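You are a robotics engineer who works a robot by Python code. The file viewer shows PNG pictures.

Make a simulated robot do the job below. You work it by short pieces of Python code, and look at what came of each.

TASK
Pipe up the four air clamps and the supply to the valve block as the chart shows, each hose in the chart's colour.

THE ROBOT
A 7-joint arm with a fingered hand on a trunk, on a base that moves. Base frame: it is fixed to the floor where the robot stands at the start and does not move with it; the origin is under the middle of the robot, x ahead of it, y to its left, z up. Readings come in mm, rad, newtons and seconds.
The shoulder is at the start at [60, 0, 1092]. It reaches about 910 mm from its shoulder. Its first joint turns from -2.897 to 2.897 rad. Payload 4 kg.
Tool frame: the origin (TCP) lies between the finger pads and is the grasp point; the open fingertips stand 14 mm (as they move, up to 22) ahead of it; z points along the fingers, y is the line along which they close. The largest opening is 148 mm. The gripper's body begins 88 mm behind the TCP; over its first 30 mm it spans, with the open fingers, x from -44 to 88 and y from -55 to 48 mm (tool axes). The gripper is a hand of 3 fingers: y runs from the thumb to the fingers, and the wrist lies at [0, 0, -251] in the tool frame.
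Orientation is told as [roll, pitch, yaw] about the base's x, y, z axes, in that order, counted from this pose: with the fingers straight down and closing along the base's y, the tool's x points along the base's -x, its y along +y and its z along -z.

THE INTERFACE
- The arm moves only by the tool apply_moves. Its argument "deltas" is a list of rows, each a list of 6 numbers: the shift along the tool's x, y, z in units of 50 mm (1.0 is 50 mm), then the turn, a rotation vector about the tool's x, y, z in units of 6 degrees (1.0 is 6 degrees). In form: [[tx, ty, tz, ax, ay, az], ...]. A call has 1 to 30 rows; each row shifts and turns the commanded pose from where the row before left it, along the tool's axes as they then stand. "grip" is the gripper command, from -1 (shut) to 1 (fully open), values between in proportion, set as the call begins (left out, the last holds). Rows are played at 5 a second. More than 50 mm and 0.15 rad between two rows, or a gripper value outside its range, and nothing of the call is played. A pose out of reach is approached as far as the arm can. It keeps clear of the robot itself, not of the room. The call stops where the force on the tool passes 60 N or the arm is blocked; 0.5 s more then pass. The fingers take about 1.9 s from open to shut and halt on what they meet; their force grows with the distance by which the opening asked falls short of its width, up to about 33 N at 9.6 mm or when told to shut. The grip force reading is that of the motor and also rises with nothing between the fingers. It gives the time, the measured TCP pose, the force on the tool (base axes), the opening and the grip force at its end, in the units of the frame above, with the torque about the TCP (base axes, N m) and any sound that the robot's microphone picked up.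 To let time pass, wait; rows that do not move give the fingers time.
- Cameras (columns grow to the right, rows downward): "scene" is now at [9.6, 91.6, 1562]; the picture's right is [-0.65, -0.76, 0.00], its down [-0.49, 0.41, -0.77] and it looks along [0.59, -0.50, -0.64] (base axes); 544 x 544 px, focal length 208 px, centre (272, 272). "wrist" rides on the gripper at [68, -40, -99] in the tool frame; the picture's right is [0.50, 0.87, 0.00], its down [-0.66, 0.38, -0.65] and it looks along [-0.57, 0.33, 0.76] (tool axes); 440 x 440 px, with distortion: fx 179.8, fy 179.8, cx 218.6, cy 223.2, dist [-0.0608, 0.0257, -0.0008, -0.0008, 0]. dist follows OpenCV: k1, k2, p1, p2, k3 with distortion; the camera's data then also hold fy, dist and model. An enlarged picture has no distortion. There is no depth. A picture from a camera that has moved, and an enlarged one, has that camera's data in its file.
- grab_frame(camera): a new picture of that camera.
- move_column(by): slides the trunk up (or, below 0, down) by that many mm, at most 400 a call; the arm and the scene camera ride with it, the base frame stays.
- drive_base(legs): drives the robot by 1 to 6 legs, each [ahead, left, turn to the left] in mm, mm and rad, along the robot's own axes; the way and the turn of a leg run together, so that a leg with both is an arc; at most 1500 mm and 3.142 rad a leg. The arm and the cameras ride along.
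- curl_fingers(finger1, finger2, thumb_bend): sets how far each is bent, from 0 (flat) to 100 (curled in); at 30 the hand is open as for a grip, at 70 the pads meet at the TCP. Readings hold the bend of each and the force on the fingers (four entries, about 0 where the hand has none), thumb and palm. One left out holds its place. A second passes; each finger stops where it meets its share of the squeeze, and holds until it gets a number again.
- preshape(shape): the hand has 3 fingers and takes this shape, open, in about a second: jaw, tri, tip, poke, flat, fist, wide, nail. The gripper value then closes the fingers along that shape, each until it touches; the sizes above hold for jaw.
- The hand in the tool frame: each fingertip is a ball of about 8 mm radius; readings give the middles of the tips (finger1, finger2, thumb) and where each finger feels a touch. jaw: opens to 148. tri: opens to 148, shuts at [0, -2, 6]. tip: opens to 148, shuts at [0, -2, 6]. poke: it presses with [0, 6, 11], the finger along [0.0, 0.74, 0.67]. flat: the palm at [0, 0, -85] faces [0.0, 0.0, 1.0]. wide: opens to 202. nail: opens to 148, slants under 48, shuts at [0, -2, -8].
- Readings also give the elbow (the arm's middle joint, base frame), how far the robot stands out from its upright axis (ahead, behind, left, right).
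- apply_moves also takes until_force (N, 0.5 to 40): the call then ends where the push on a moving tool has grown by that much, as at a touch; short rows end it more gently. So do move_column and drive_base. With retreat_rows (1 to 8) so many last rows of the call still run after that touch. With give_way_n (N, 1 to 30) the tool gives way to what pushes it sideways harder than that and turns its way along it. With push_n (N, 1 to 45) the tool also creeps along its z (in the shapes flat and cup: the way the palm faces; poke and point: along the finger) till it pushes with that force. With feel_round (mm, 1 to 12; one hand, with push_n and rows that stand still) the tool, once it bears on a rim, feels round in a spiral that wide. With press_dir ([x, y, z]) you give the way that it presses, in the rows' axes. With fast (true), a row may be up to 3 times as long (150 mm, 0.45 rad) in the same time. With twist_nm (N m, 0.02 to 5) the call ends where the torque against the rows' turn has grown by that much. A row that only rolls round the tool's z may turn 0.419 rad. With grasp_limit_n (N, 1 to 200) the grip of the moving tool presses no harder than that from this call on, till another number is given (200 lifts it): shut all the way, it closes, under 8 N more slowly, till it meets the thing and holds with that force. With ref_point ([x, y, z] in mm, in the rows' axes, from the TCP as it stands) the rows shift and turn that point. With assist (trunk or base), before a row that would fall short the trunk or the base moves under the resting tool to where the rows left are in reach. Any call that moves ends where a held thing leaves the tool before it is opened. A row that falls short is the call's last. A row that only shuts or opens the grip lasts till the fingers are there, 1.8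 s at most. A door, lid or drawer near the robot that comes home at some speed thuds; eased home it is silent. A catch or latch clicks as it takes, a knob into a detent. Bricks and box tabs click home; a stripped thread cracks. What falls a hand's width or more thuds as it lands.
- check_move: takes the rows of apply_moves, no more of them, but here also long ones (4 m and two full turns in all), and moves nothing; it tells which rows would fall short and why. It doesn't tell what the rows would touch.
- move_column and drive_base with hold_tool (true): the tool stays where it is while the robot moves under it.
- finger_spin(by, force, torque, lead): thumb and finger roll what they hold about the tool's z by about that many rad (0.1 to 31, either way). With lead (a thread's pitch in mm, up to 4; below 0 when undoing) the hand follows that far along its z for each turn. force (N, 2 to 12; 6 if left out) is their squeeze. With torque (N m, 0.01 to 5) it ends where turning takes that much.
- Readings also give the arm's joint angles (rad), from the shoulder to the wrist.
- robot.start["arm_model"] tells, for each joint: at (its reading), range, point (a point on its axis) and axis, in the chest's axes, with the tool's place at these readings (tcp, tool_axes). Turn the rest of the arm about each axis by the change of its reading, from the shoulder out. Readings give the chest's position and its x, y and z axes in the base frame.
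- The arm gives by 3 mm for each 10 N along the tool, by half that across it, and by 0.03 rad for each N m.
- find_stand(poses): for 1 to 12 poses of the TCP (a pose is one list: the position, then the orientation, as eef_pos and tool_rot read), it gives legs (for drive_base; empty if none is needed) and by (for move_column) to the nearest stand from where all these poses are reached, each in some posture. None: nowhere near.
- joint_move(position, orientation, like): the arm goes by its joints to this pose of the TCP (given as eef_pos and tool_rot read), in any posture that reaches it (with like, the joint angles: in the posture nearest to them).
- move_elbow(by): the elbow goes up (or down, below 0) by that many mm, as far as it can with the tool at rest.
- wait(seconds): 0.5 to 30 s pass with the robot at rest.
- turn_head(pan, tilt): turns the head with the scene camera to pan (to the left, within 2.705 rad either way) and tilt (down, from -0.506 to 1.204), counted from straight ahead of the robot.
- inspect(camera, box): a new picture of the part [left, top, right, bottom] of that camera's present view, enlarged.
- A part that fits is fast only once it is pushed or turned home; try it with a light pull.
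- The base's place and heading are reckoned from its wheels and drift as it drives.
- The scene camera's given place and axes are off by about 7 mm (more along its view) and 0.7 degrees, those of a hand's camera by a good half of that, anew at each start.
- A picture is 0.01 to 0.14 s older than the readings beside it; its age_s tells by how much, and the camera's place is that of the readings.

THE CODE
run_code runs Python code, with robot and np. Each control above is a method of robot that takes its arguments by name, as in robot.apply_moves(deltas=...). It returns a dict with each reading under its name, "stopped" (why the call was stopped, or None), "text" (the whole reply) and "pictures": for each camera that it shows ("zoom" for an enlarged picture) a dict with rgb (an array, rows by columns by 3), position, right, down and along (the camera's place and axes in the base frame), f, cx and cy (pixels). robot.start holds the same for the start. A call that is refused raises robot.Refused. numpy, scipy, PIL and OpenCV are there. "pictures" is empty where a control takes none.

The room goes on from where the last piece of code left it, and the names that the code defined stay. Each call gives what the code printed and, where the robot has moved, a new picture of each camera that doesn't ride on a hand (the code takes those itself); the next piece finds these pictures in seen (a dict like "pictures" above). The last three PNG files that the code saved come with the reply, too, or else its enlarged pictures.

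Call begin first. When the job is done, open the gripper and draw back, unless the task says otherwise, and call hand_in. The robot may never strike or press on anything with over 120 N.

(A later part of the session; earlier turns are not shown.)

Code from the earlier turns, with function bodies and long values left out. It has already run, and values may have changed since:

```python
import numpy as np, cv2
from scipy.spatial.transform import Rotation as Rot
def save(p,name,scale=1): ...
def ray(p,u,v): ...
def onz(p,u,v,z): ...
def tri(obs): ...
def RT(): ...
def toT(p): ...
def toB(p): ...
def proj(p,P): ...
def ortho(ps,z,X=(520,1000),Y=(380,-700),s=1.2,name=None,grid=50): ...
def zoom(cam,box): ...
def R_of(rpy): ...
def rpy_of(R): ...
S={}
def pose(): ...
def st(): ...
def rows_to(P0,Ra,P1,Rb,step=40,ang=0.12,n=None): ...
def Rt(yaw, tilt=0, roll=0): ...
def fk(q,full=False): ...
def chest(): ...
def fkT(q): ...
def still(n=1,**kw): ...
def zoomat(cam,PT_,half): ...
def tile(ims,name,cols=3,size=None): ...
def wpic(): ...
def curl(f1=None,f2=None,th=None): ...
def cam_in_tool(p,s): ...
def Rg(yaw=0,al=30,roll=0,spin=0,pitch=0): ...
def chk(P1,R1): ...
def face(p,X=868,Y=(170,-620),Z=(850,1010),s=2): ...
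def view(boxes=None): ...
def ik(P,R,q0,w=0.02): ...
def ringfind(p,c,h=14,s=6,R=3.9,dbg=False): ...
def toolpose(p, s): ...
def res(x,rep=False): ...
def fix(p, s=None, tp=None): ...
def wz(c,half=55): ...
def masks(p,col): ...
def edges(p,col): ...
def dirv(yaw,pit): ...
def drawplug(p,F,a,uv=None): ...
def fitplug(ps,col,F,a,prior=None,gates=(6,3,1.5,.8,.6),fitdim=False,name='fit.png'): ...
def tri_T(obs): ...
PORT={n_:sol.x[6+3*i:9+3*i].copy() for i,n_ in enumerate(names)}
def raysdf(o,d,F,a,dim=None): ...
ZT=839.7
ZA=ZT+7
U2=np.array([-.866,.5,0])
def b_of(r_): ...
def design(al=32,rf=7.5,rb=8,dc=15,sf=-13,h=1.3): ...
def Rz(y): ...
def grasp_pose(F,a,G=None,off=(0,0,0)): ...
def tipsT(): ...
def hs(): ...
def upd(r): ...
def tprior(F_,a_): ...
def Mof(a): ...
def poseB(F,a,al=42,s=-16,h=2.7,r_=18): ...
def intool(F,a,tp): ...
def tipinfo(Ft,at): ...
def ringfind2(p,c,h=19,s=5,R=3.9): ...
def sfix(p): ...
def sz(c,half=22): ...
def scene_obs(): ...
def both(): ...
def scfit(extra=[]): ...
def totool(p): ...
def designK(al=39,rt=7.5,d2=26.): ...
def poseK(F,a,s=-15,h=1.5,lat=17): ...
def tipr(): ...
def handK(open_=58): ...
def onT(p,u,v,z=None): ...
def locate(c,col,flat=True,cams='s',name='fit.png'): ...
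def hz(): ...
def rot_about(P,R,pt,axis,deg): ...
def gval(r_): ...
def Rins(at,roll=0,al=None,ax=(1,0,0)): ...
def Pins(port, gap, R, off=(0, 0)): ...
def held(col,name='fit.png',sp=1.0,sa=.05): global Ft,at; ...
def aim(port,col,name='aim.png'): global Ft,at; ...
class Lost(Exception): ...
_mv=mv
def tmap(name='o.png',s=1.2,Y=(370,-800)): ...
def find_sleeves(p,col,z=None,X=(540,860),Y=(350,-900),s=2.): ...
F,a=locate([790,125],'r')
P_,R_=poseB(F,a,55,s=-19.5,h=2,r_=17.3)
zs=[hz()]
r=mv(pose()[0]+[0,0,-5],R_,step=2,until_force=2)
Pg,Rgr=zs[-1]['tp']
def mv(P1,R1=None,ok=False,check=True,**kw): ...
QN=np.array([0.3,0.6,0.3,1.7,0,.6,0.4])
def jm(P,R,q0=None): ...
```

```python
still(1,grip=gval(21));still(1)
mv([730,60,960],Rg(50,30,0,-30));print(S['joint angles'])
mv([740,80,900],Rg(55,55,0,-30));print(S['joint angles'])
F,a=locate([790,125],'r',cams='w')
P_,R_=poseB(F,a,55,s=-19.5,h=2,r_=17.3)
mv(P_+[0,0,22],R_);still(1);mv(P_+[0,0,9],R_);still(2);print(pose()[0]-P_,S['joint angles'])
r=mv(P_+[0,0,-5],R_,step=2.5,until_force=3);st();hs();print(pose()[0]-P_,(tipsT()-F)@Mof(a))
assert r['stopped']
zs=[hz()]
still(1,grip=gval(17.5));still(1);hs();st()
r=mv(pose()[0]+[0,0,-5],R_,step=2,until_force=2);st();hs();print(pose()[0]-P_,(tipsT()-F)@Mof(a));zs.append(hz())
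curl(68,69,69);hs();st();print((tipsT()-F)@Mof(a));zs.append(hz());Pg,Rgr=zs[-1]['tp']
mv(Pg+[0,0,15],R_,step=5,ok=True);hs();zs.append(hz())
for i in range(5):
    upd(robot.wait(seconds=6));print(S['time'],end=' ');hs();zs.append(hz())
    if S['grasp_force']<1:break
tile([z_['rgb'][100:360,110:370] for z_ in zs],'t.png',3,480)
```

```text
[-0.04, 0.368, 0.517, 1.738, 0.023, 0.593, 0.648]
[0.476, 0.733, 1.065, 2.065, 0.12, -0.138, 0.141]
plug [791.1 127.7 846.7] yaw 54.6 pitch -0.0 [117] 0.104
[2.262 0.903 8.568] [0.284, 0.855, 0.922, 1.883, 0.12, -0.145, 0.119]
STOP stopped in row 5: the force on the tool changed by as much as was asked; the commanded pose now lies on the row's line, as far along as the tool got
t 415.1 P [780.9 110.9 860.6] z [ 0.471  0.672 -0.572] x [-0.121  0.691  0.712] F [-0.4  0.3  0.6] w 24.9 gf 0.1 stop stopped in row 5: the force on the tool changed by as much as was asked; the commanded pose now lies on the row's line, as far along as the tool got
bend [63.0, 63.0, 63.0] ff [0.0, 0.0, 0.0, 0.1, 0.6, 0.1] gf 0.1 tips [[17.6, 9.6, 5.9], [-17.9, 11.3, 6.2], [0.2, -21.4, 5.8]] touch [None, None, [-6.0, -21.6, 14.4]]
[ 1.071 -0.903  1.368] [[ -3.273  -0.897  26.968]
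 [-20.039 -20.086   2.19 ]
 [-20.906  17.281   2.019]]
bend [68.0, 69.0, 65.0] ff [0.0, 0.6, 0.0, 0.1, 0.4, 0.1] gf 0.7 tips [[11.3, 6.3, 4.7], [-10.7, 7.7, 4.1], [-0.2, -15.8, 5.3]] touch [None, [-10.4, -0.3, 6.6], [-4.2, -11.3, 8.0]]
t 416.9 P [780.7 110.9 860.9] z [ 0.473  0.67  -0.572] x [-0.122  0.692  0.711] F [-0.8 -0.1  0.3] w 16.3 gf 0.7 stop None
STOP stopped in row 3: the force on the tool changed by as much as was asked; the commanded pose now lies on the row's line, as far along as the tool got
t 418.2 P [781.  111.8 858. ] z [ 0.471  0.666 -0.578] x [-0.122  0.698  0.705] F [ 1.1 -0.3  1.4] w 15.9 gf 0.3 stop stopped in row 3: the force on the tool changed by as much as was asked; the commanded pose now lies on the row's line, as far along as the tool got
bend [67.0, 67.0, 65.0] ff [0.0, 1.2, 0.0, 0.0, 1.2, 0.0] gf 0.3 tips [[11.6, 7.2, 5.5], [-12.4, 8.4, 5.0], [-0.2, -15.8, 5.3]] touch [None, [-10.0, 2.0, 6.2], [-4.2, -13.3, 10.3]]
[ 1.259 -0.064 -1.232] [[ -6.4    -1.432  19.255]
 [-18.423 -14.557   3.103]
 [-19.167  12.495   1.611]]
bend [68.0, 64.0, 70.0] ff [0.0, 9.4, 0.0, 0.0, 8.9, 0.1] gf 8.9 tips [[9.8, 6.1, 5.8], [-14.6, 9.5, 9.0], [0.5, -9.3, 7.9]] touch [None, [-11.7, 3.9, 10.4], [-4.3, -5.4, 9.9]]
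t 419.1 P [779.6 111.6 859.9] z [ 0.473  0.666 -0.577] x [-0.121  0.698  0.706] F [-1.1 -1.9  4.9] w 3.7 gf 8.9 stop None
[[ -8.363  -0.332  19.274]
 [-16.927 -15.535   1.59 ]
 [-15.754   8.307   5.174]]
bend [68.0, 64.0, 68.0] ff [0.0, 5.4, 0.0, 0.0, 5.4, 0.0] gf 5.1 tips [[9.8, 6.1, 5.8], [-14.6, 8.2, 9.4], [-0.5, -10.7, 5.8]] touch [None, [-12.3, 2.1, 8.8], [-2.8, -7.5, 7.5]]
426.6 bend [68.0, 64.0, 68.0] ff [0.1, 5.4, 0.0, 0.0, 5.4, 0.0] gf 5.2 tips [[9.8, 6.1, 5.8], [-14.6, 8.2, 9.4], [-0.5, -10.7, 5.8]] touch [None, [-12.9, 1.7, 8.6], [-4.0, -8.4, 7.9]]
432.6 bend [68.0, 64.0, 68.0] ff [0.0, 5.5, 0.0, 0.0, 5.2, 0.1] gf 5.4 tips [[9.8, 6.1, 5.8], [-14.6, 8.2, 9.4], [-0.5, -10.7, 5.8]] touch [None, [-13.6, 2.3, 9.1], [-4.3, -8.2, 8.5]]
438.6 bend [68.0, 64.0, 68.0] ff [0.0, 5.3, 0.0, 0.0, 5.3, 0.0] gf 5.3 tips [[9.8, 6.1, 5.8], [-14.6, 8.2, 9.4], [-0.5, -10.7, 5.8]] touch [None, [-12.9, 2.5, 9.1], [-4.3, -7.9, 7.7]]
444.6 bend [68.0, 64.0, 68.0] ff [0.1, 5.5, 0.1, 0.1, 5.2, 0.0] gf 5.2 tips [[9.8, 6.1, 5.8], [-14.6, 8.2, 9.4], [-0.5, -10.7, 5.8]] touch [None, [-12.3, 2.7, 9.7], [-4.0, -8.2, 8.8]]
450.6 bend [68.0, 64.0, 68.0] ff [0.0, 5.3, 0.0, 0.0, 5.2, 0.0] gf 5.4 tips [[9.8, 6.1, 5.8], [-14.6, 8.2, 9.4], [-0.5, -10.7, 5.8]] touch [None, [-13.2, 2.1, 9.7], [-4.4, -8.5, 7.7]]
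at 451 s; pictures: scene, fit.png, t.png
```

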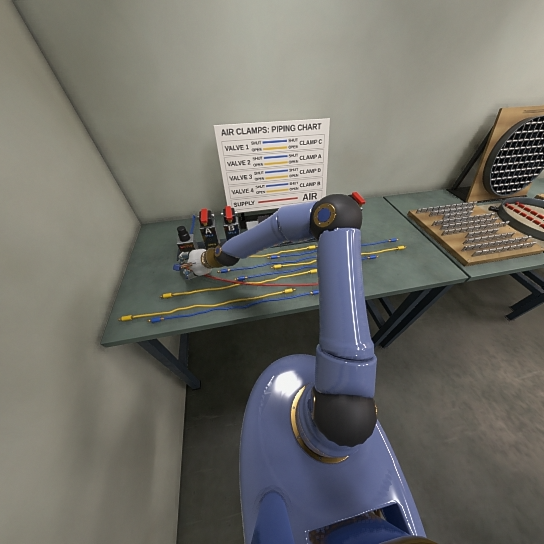

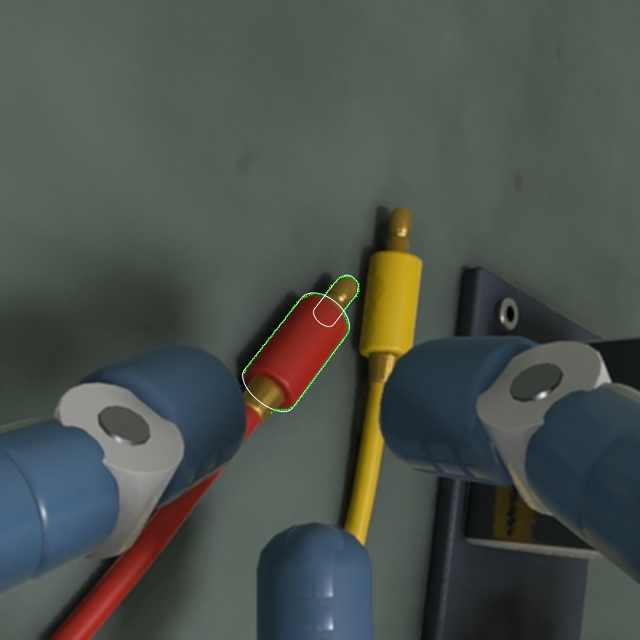

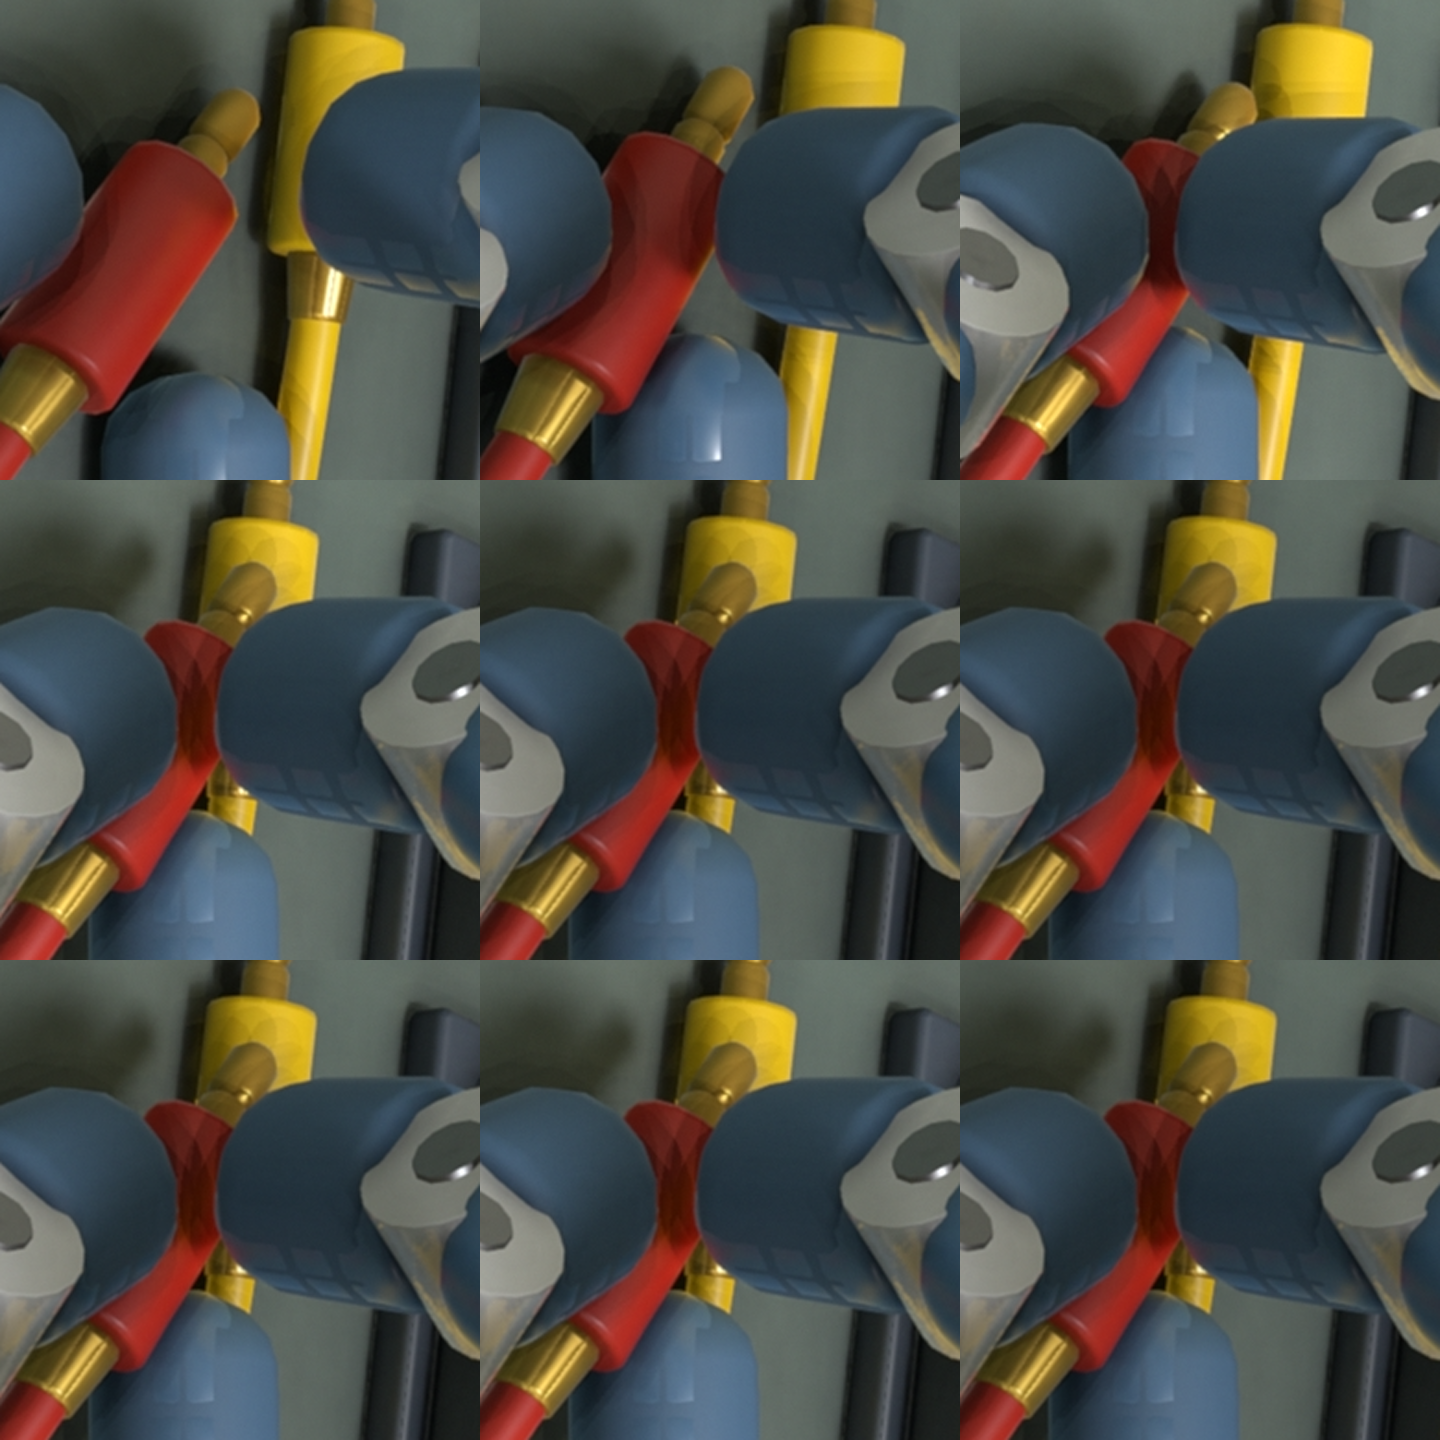

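```python
Ft,at=intool(F,a,(Pg,Rgr));print(Ft,at)
mv([750,100,895],Rg(65,55,25,-30),step=15,ang=.07);w_,s_=both();hs()
w,Fn,an,inf0=held('r');print(Fn,an)
Fh,ah,inf=fitplug([totool(w_),totool(s_)],'r',Fn,an,gates=(3,1.5,.8,.6),name=None);print(Fh,ah,inf['n'],inf['rms']);tipinfo(Fh,ah)
print('axis in grip frame',Rg(0,55,0,-30)@ah)
tile(inf0['ims']+inf['ims'],'t.png',3,560)
```

```text
[-0.178 -0.37  22.947] [0.498 0.29  0.817]
bend [68.0, 64.0, 68.0] ff [0.0, 5.3, 0.1, 0.1, 5.2, 0.1] gf 5.4 tips [[9.8, 6.1, 5.8], [-14.7, 8.0, 9.0], [-0.5, -10.7, 5.8]] touch [None, [-12.9, 2.2, 9.3], [-3.8, -6.6, 8.8]]
held: tip moved [1.1 1.1 1.1] axis [0.428 0.904 0.009] [68] 0.126
[ 1.363  0.594 23.45 ] [0.504 0.288 0.815]
[-1.686  2.057 27.762] [0.547 0.263 0.795] [47, 83] 0.122
  tip s -10.1 dist 23.0 [ 6.  -4.  21.8]
  tip s -20.5 dist 11.7 [10.7 -4.7 -0.2]
  tip s -20.2 dist 15.5 [-7.3  2.4 13.5]
axis in grip frame [0.998 0.046 0.04 ]
at 453 s; pictures: scene, t.png
```

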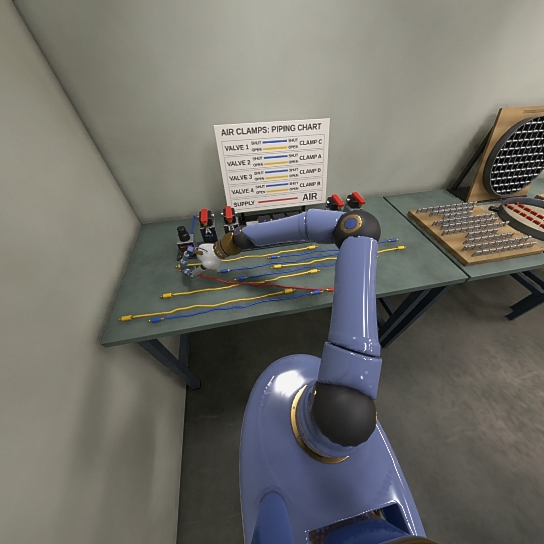

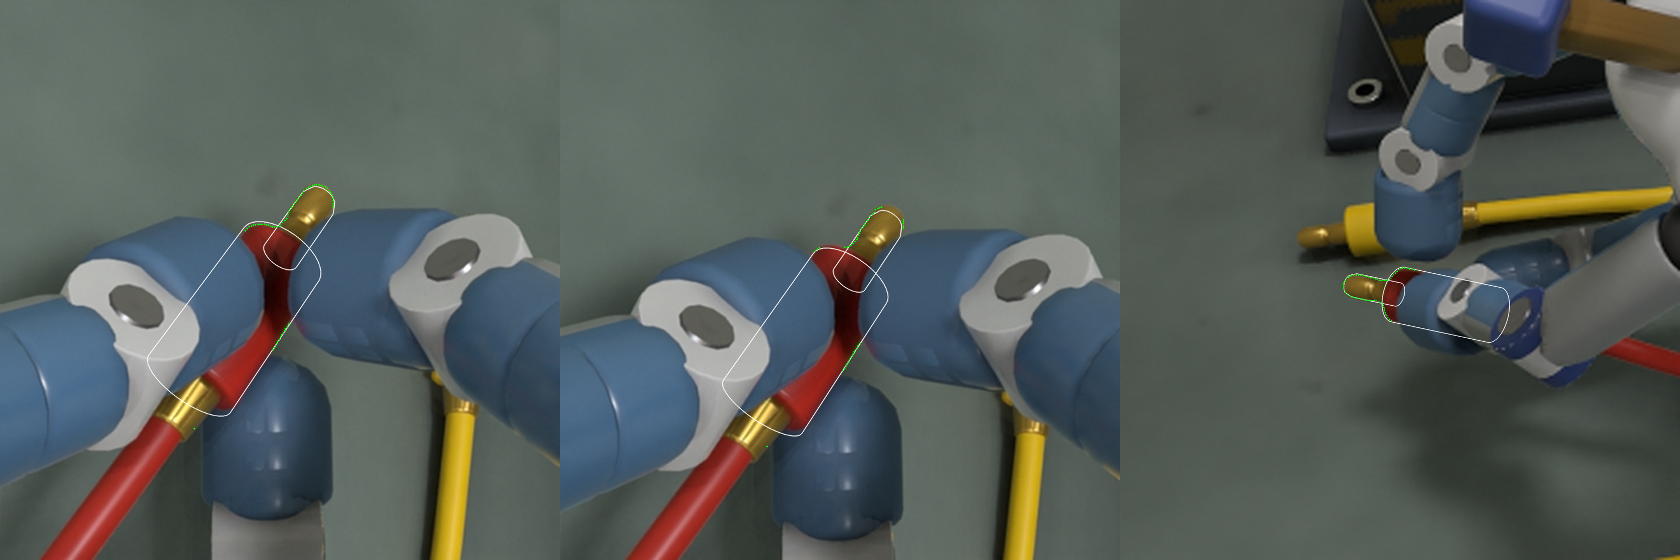

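```python
Ft,at=Fh,ah
zs=[hz()]
RI=Rins(at)
try:
    mv([775,105,895],Rg(40,55,10,-30),step=15,ang=.06);hs();zs.append(hz())
    mv([790,105,895],Rg(20,55,5,-30),step=15,ang=.06);hs();zs.append(hz())
    mv(Pins('SUP',25,RI),RI,step=15,ang=.06);hs();print(S['joint angles'],toT(S['elbow']));zs.append(hz())
    mv(Pins('SUP',8,RI),RI,step=10);still(2);st();hs()
    tip,f=aim('SUP','r')
finally:
    tile([z_['rgb'][60:380,80:400] for z_ in zs],'t.png',2,480)
```

```text
bend [68.0, 64.0, 68.0] ff [0.0, 5.2, 0.0, 0.0, 4.9, 0.1] gf 5.1 tips [[9.8, 6.1, 5.8], [-14.7, 8.0, 9.0], [-0.6, -10.1, 6.6]] touch [None, [-13.0, 1.9, 9.4], [-3.6, -7.0, 8.4]]
bend [68.0, 64.0, 68.0] ff [0.0, 4.9, 0.1, 0.0, 4.6, 0.0] gf 4.9 tips [[9.8, 6.1, 5.8], [-14.7, 8.0, 9.0], [-0.6, -10.1, 6.6]] touch [None, [-12.9, 2.2, 8.8], [-4.1, -7.0, 7.3]]
bend [68.0, 64.0, 68.0] ff [0.1, 4.5, 0.0, 0.1, 4.2, 0.0] gf 4.1 tips [[9.8, 6.1, 5.8], [-14.7, 8.0, 9.0], [-0.7, -9.7, 5.5]] touch [None, [-13.0, 2.1, 8.5], [-5.5, -7.6, 7.6]]
[-0.443, 0.702, 0.48, 1.674, 1.496, -0.867, -0.086] [ 457.727 -111.723 1230.5  ]
t 460.2 P [814.2 110.2 894.6] z [ 0.796 -0.035 -0.605] x [0.546 0.473 0.691] F [-0.6 -1.3 -0.2] w 3.5 gf 3.7 stop None
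bend [68.0, 64.0, 68.0] ff [0.0, 3.9, 0.0, 0.1, 3.6, 0.0] gf 3.7 tips [[9.8, 6.1, 5.8], [-14.7, 8.0, 9.0], [0.3, -9.1, 5.7]] touch [None, [-12.7, 1.1, 8.6], [-4.8, -7.8, 9.3]]
held: tip moved [ 1.4  2.6 -0.6] axis [ 1.     0.028 -0.013] [91] 0.138
tip-port [-6.4  2.4 -0.7] ring (array([ 0. , -0.3, -0.5]), 0.91)
at 460 s; pictures: scene, aim.png, t.png
```

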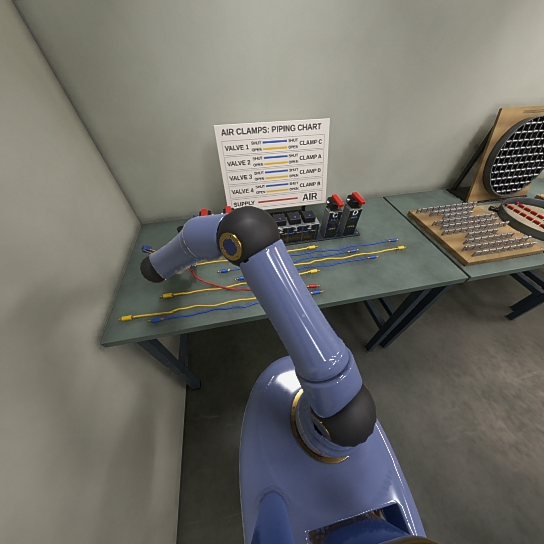

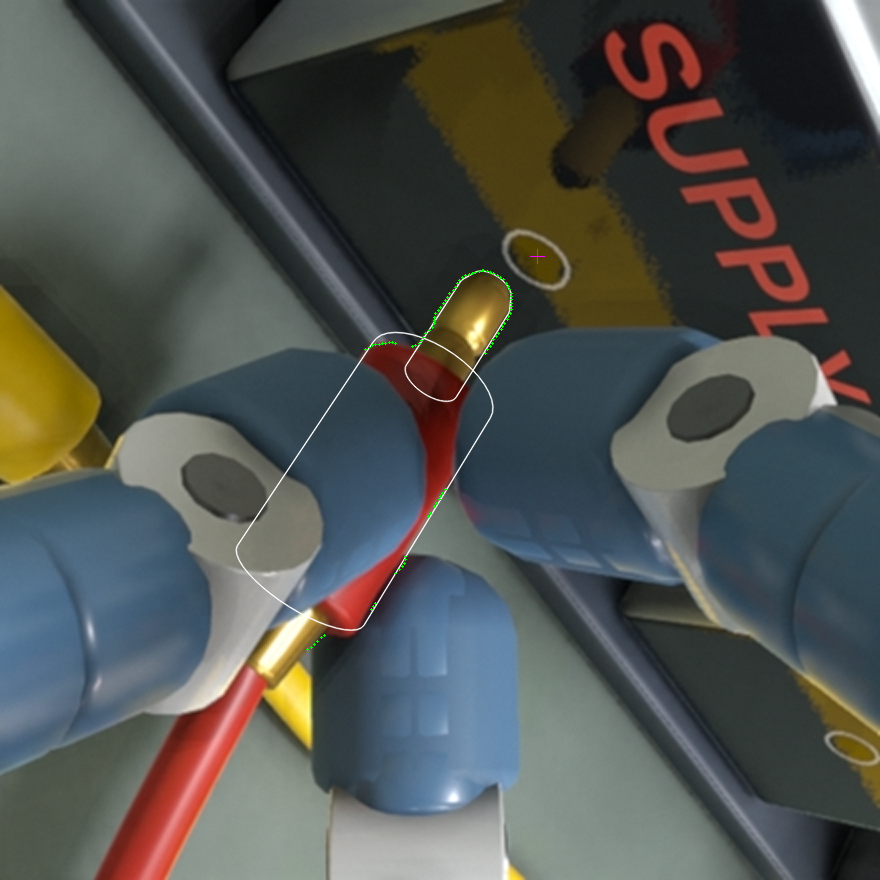

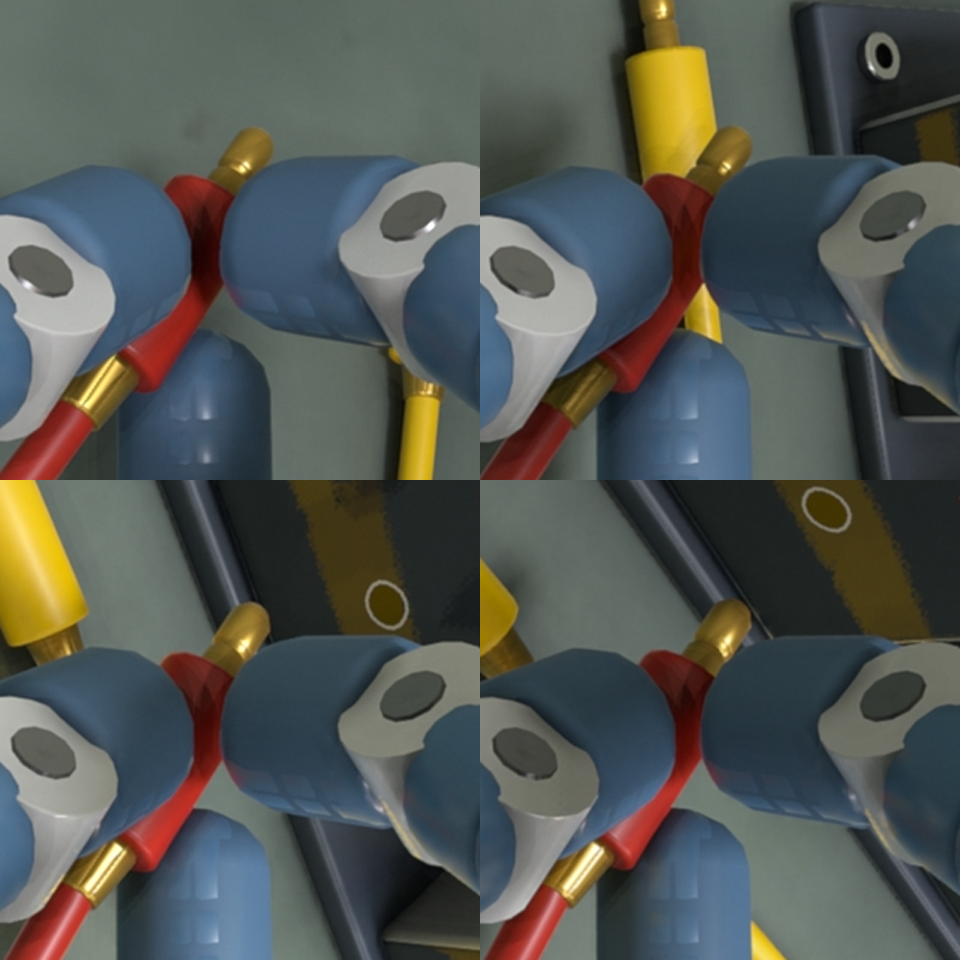

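```python
w=hz()
def mirror_tri(w,uv,uvm,X=858.4):
    o,d=ray(w,*uv);o2,d2=ray(w,*uvm);o,d,o2,d2=toT(o),toT(d),toT(o2),toT(d2)
    o2[0]=2*X-o2[0];d2[0]*=-1
    A=np.zeros((3,3));b=np.zeros(3)
    for o_,d_ in((o,d),(o2,d2)):M=np.eye(3)-np.outer(d_,d_);A+=M;b+=M@o_
    x=np.linalg.solve(A,b);return x,np.linalg.norm(np.cross(x-o,d))
print(mirror_tri(w,(486/2,296/2),(577/2,165/2))[0]-PORT['SUP'],mirror_tri(w,(486/2,296/2),(577/2,165/2))[1])
P,R=w['tp'];print(P+R@(Ft+11*at)-PORT['SUP'],proj(w,toB(P+R@(Ft+11*at)))*2)
m=P+R@(Ft+11*at);m[0]=2*858.4-m[0];print(proj(w,toB(m))*2,toT(w['position'])-PORT['SUP']);hs()
save(w,'w.png',2)
```

```text
[-10.152   3.741   1.817] 0.03576225946766578
[-9.419  2.332 -0.65 ] [479.745 302.614]
[562.722 182.215] [-91.711  72.825 106.425]
bend [68.0, 64.0, 68.0] ff [0.0, 3.9, 0.0, 0.1, 3.6, 0.0] gf 3.7 tips [[9.8, 6.1, 5.8], [-14.7, 8.0, 9.0], [0.3, -9.1, 5.7]] touch [None, [-12.7, 1.1, 8.6], [-4.8, -7.8, 9.3]]
at 460 s; pictures: w.png
```

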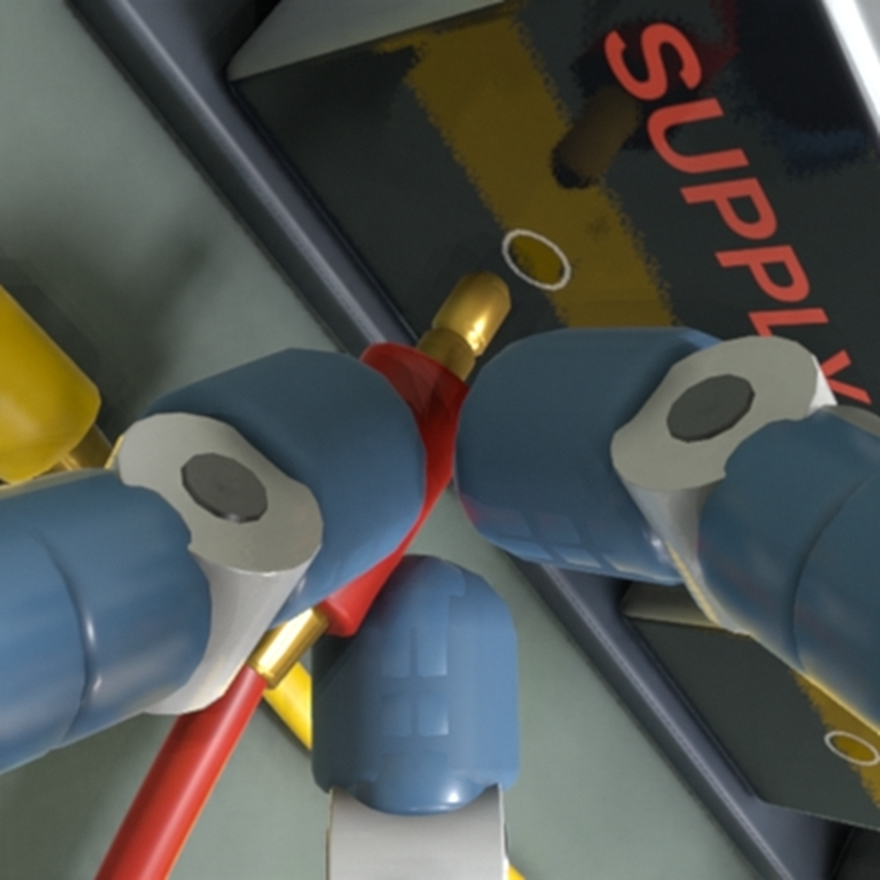

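```python
P,R=w['tp'];zs=[w]
P1=P+[2,-3.2,-1.0]
mv(P1,R,n=1);st();zs.append(hz())
r=mv(P1+[18,0,0],R,step=1.5,until_force=2.5);st();hs();zs.append(hz());print(pose()[0]-P1, [l for l in r['text'].split('\n') if 'sound' in l or 'heard' in l])
tile(zs,'t.png',3,560)
```

```text
t 460.7 P [816.7 107.6 893.8] z [ 0.796 -0.035 -0.605] x [0.546 0.473 0.691] F [ 0.1 -0.4  0.2] w 3.5 gf 3.6 stop None
STOP stopped in row 6: the held thing left the tool; the commanded pose is now the measured one
t 462.3 P [825.9 106.6 894.3] z [ 0.796 -0.035 -0.605] x [0.546 0.473 0.691] F [-0.1  0.5 -0.2] w 3.5 gf 0.0 stop stopped in row 6: the held thing left the tool; the commanded pose is now the measured one
bend [68.0, 69.0, 69.0] ff [0.0, 0.0, 0.0, 0.1, 0.0, 0.0] gf 0.0 tips [[9.8, 6.1, 5.8], [-9.8, 0.1, 6.0], [0.5, -10.4, 6.6]] touch None
[ 9.059 -0.894  0.094] []
at 462 s; pictures: scene, t.png
```

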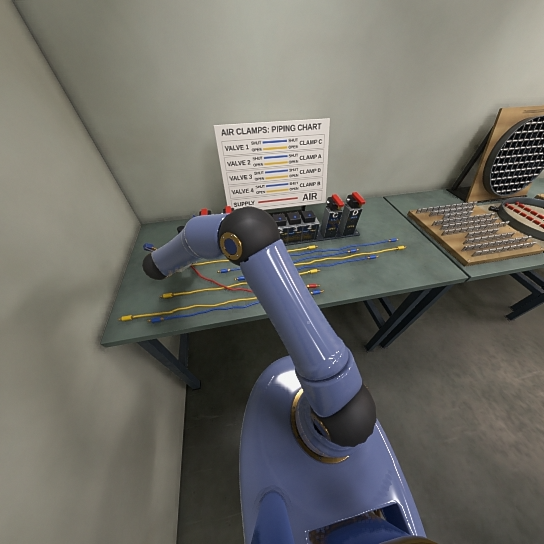

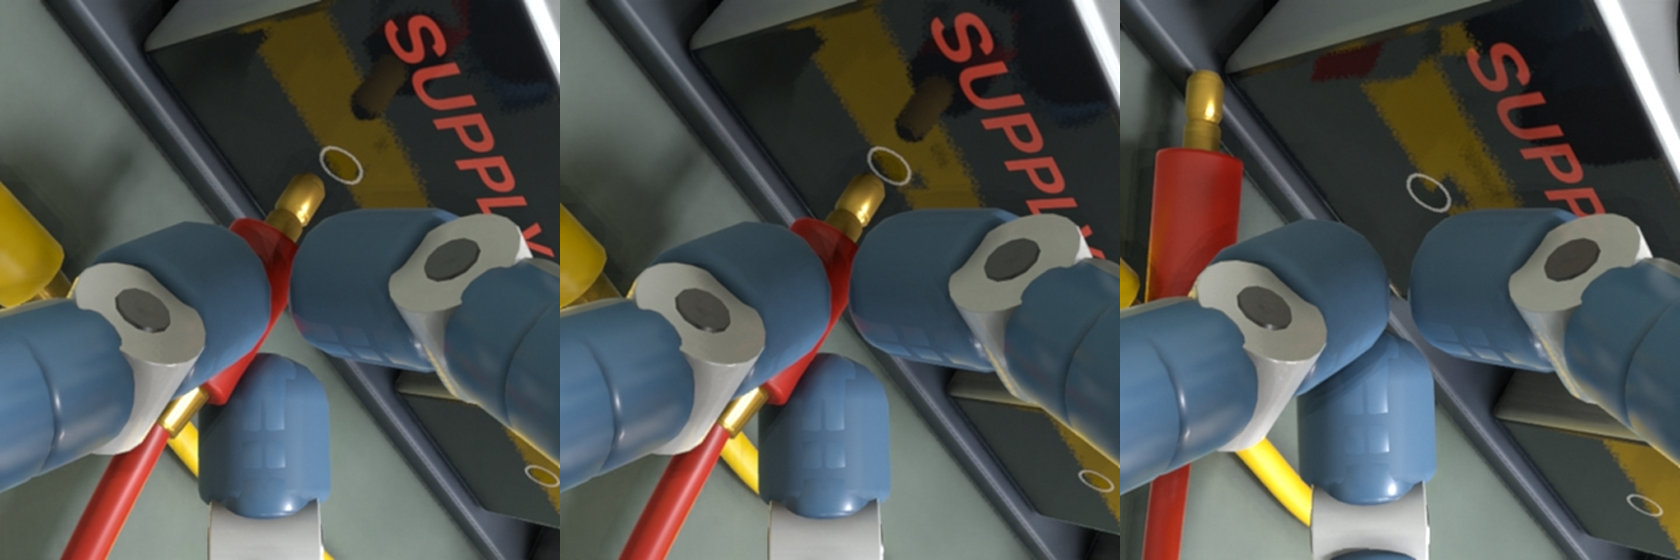

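```python
P,R=pose();mv(P+[-50,0,30],R);still(1,grip=gval(21))
mv([730,0,940],Rg(60,45,0,-30));print(S['joint angles'])
save(sz([810,120,ZA],25),'z.png',2)
```

```text
[0.545, 0.428, 0.892, 2.007, 0.67, 0.363, -0.363]
at 466 s; pictures: scene, z.png
```

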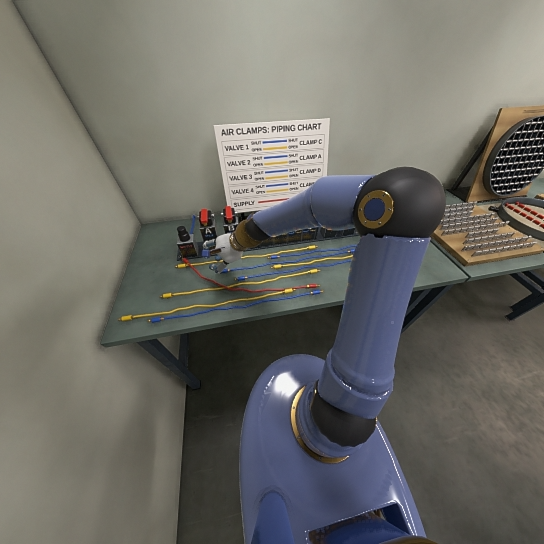

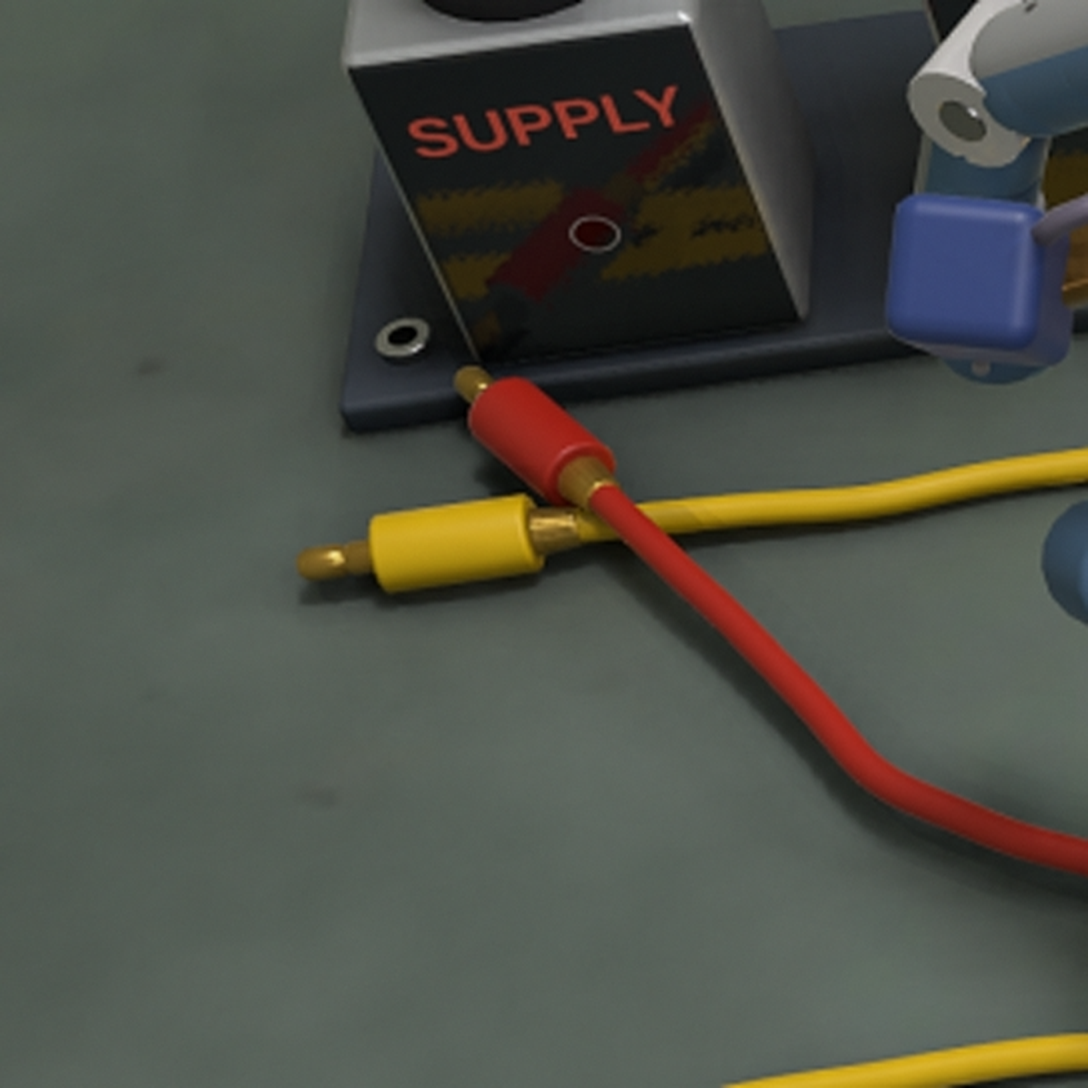

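```python
s_=sz([810,120,ZA],25)
h1=onT(s_,700/2,588/2,ZT+7);h2=onT(s_,830/2,715/2,ZT+4);print(h1,h2)
d=(h1-h2);d[2]=0;d/=np.linalg.norm(d);c=h2+d*5;yw=np.degrees(np.arctan2(d[1],d[0]));print(yw,c)
RA=Rg(yw,0,0,0)   # finger 2 alone on the right, pair on the left
still(1,grip=gval(22))
PA=np.array([c[0],c[1],ZT+9+6])-RA@(U2*3)
mv(PA+[0,0,50],RA);mv(PA+[0,0,12],RA);print(S['joint angles'])
r=mv(PA+[0,0,-5],RA,step=2.5,until_force=3);st();hs();zs=[hz()]
still(1,grip=-1,grasp_limit_n=6);still(2);st();hs();zs.append(hz())
mv(pose()[0]+[0,0,15],RA,step=5,ok=True);hs();zs.append(wz(c+d*50,90))
tile(zs,'t.png',3,520)
```

```text
[795.685  94.437 846.7  ] [763.782  72.102 843.7  ]
34.996321519899695 [767.878  74.969 843.7  ]
[-0.44, 0.885, 0.199, 1.004, -0.164, 1.264, 0.534]
STOP stopped in row 7: the force on the tool changed by as much as was asked; the commanded pose now lies on the row's line, as far along as the tool got
t 471.3 P [765.7  77.6 854.9] z [ 0.003  0.002 -1.   ] x [-0.087  0.996  0.002] F [-1.5  0.3  1.9] w 28.3 gf 0.1 stop stopped in row 7: the force on the tool changed by as much as was asked; the commanded pose now lies on the row's line, as far along as the tool got
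bend [63.0, 63.0, 62.0] ff [0.0, 0.5, 0.0, 0.0, 0.4, 0.0] gf 0.1 tips [[18.6, 11.0, 6.2], [-19.2, 11.6, 5.3], [-0.3, -22.1, 6.2]] touch [None, [-19.8, 6.8, 15.0], [-1.2, -23.3, 14.1]]
t 473.1 P [766.7  77.8 856.2] z [ 0.005  0.001 -1.   ] x [-0.086  0.996  0.001] F [0.9 0.6 2. ] w 3.9 gf 6.0 stop None
bend [68.0, 67.0, 69.0] ff [1.0, 1.9, 0.1, 0.0, 0.1, 0.0] gf 6.0 tips [[9.1, 5.2, 6.7], [-12.1, 5.9, 7.2], [-0.2, -10.8, 6.1]] touch [[7.8, 5.0, 16.3], [-11.3, 3.1, 16.3], None]
bend [68.0, 68.0, 69.0] ff [0.1, 0.1, 0.0, 0.0, 0.1, 0.1] gf 5.4 tips [[9.1, 5.2, 6.7], [-12.1, 5.9, 7.2], [-0.5, -10.6, 5.8]] touch None
at 474 s; pictures: scene, t.png
```

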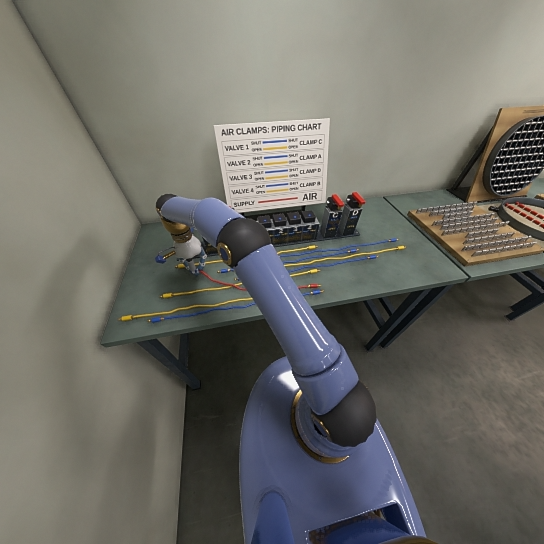

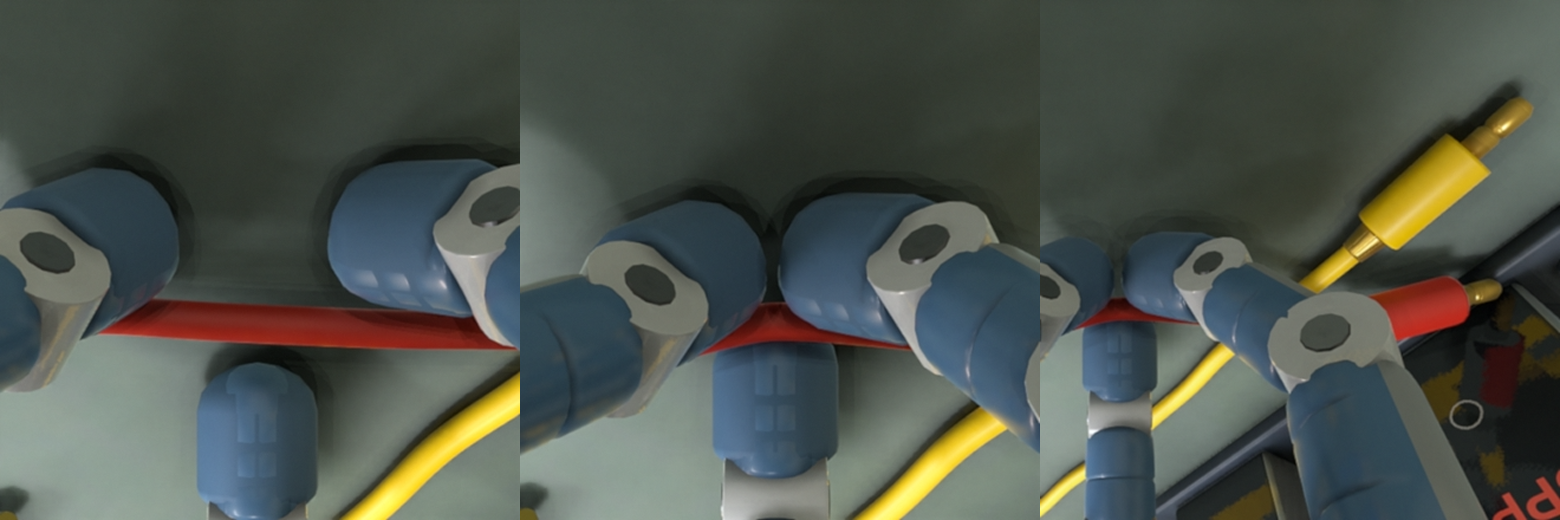

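```python
P,R=pose()
mv(P+[-12,-8,22],RA,step=8,ok=True);hs();save(sz(P+d*50,25),'z1.png',1.5)
mv([730,70,890],Rg(75,0,0,0),step=15,ang=.08,ok=True);still(2);hs();save(sz([745,130,870],25),'z2.png',1.5);save(wpic(),'w.png',2)
```

```text
bend [69.0, 68.0, 69.0] ff [0.1, 0.0, 0.1, 0.0, 0.0, 0.0] gf 6.1 tips [[9.1, 5.2, 6.7], [-10.8, 6.2, 6.6], [-0.5, -10.6, 5.8]] touch None
bend [69.0, 68.0, 69.0] ff [0.0, 0.0, 0.1, 0.0, 0.0, 0.0] gf 6.0 tips [[9.1, 5.2, 6.7], [-11.7, 5.9, 6.9], [-0.5, -10.6, 5.8]] touch None
at 478 s; pictures: scene, z1.png, z2.png, w.png
```

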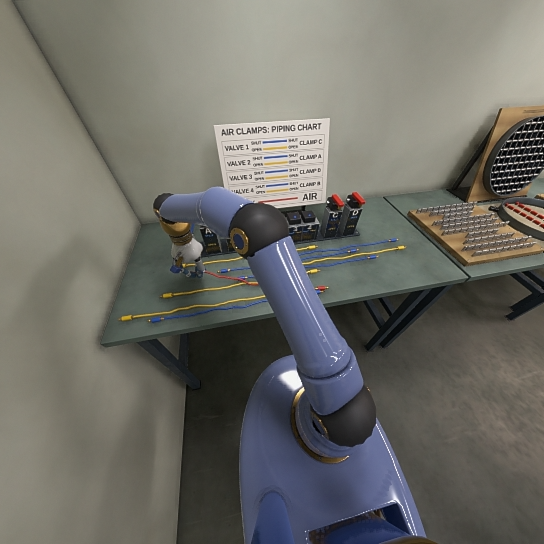

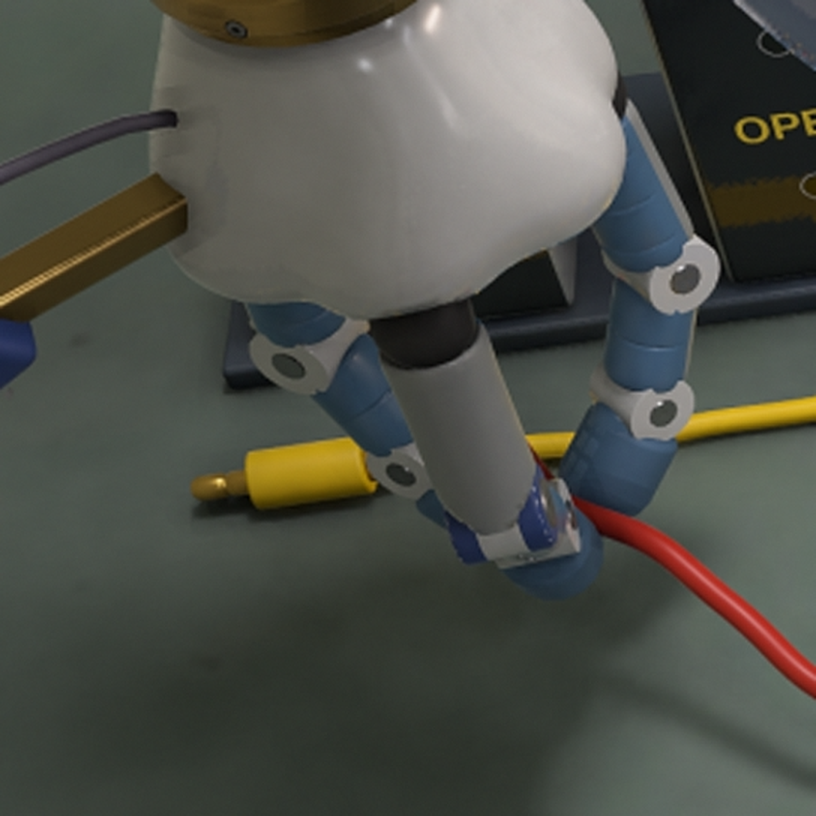

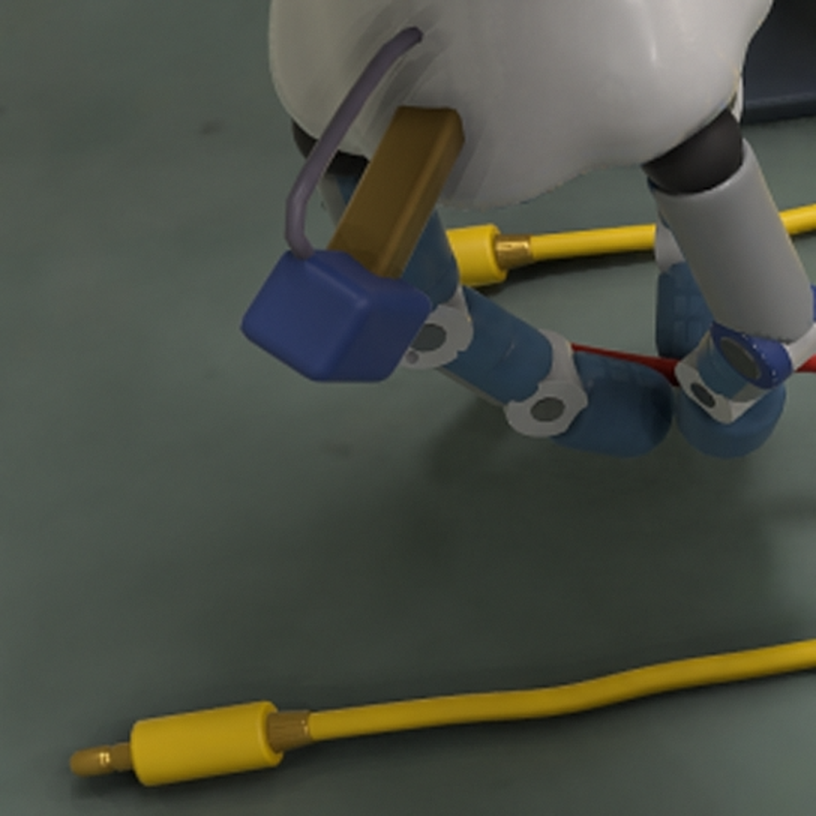

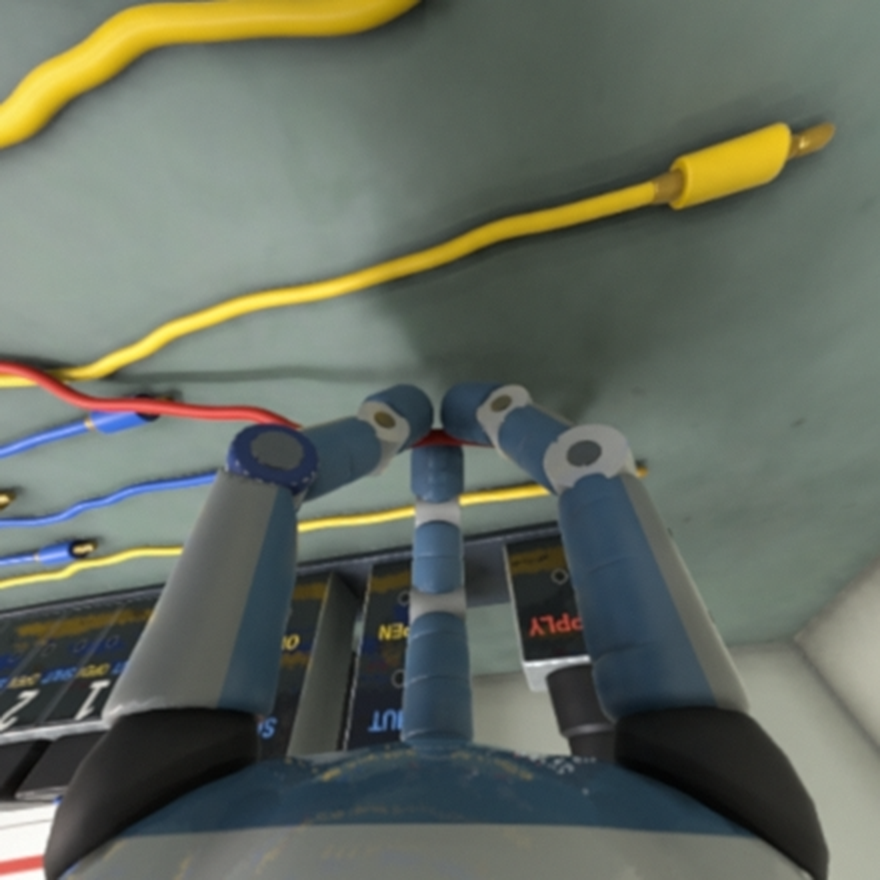

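```python
mv([730,70,890],Rg(85,0,35,0),step=15,ang=.1,ok=True);still(2);hs();s_=sz([735,130,870],28);save(s_,'z2.png',1.5);w_=fix(wpic());save(w_,'w.png',2)
```

```text
Traceback (most recent call last):
  File "code63", line 1, in <module>
    mv([730,70,890],Rg(85,0,35,0),step=15,ang=.1,ok=True);still(2);hs();s_=sz([735,130,870],28);save(s_,'z2.png',1.5);w_=fix(wpic());save(w_,'w.png',2)
    ~~^^^^^^^^^^^^^^^^^^^^^^^^^^^^^^^^^^^^^^^^^^^^^^^^^^^
  File "code54", line 5, in mv
    if not t.startswith('every'): raise Lost('reach: '+t)
                                  ^^^^^^^^^^^^^^^^^^^^^^^
Lost: reach: would fall short: row 4 (row 4: joint 6 at its end (1 is at the shoulder); short by 1.0 mm and 0.175 rad; no clear posture reaches the last pose from here; it does with the base 100.0 mm ahead and 0.0 to the left; it does with the tool turned by [0.209, -0.401, -0.262] rad about the base axes; with assist the robot looks for a place from which the rows are in reach)
at 478 s; pictures: scene
```

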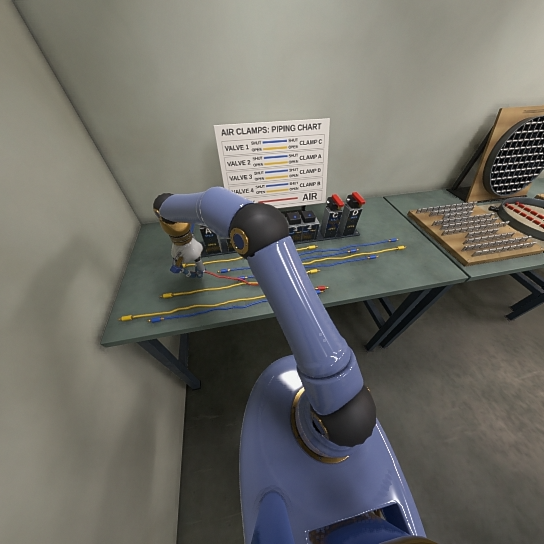

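```python
mv([745,70,890],Rg(110,0,8,0),step=15,ang=.1,ok=True);still(2);hs();s_=sz([735,130,870],28);save(s_,'z2.png',1.5);w_=fix(wpic());save(w_,'w.png',2)
```

```text
bend [69.0, 67.0, 69.0] ff [0.1, 0.1, 0.0, 0.1, 0.0, 0.0] gf 5.9 tips [[9.1, 5.2, 6.7], [-11.7, 5.9, 6.9], [-0.5, -10.6, 5.8]] touch None
at 481 s; pictures: scene, z2.png, w.png
```

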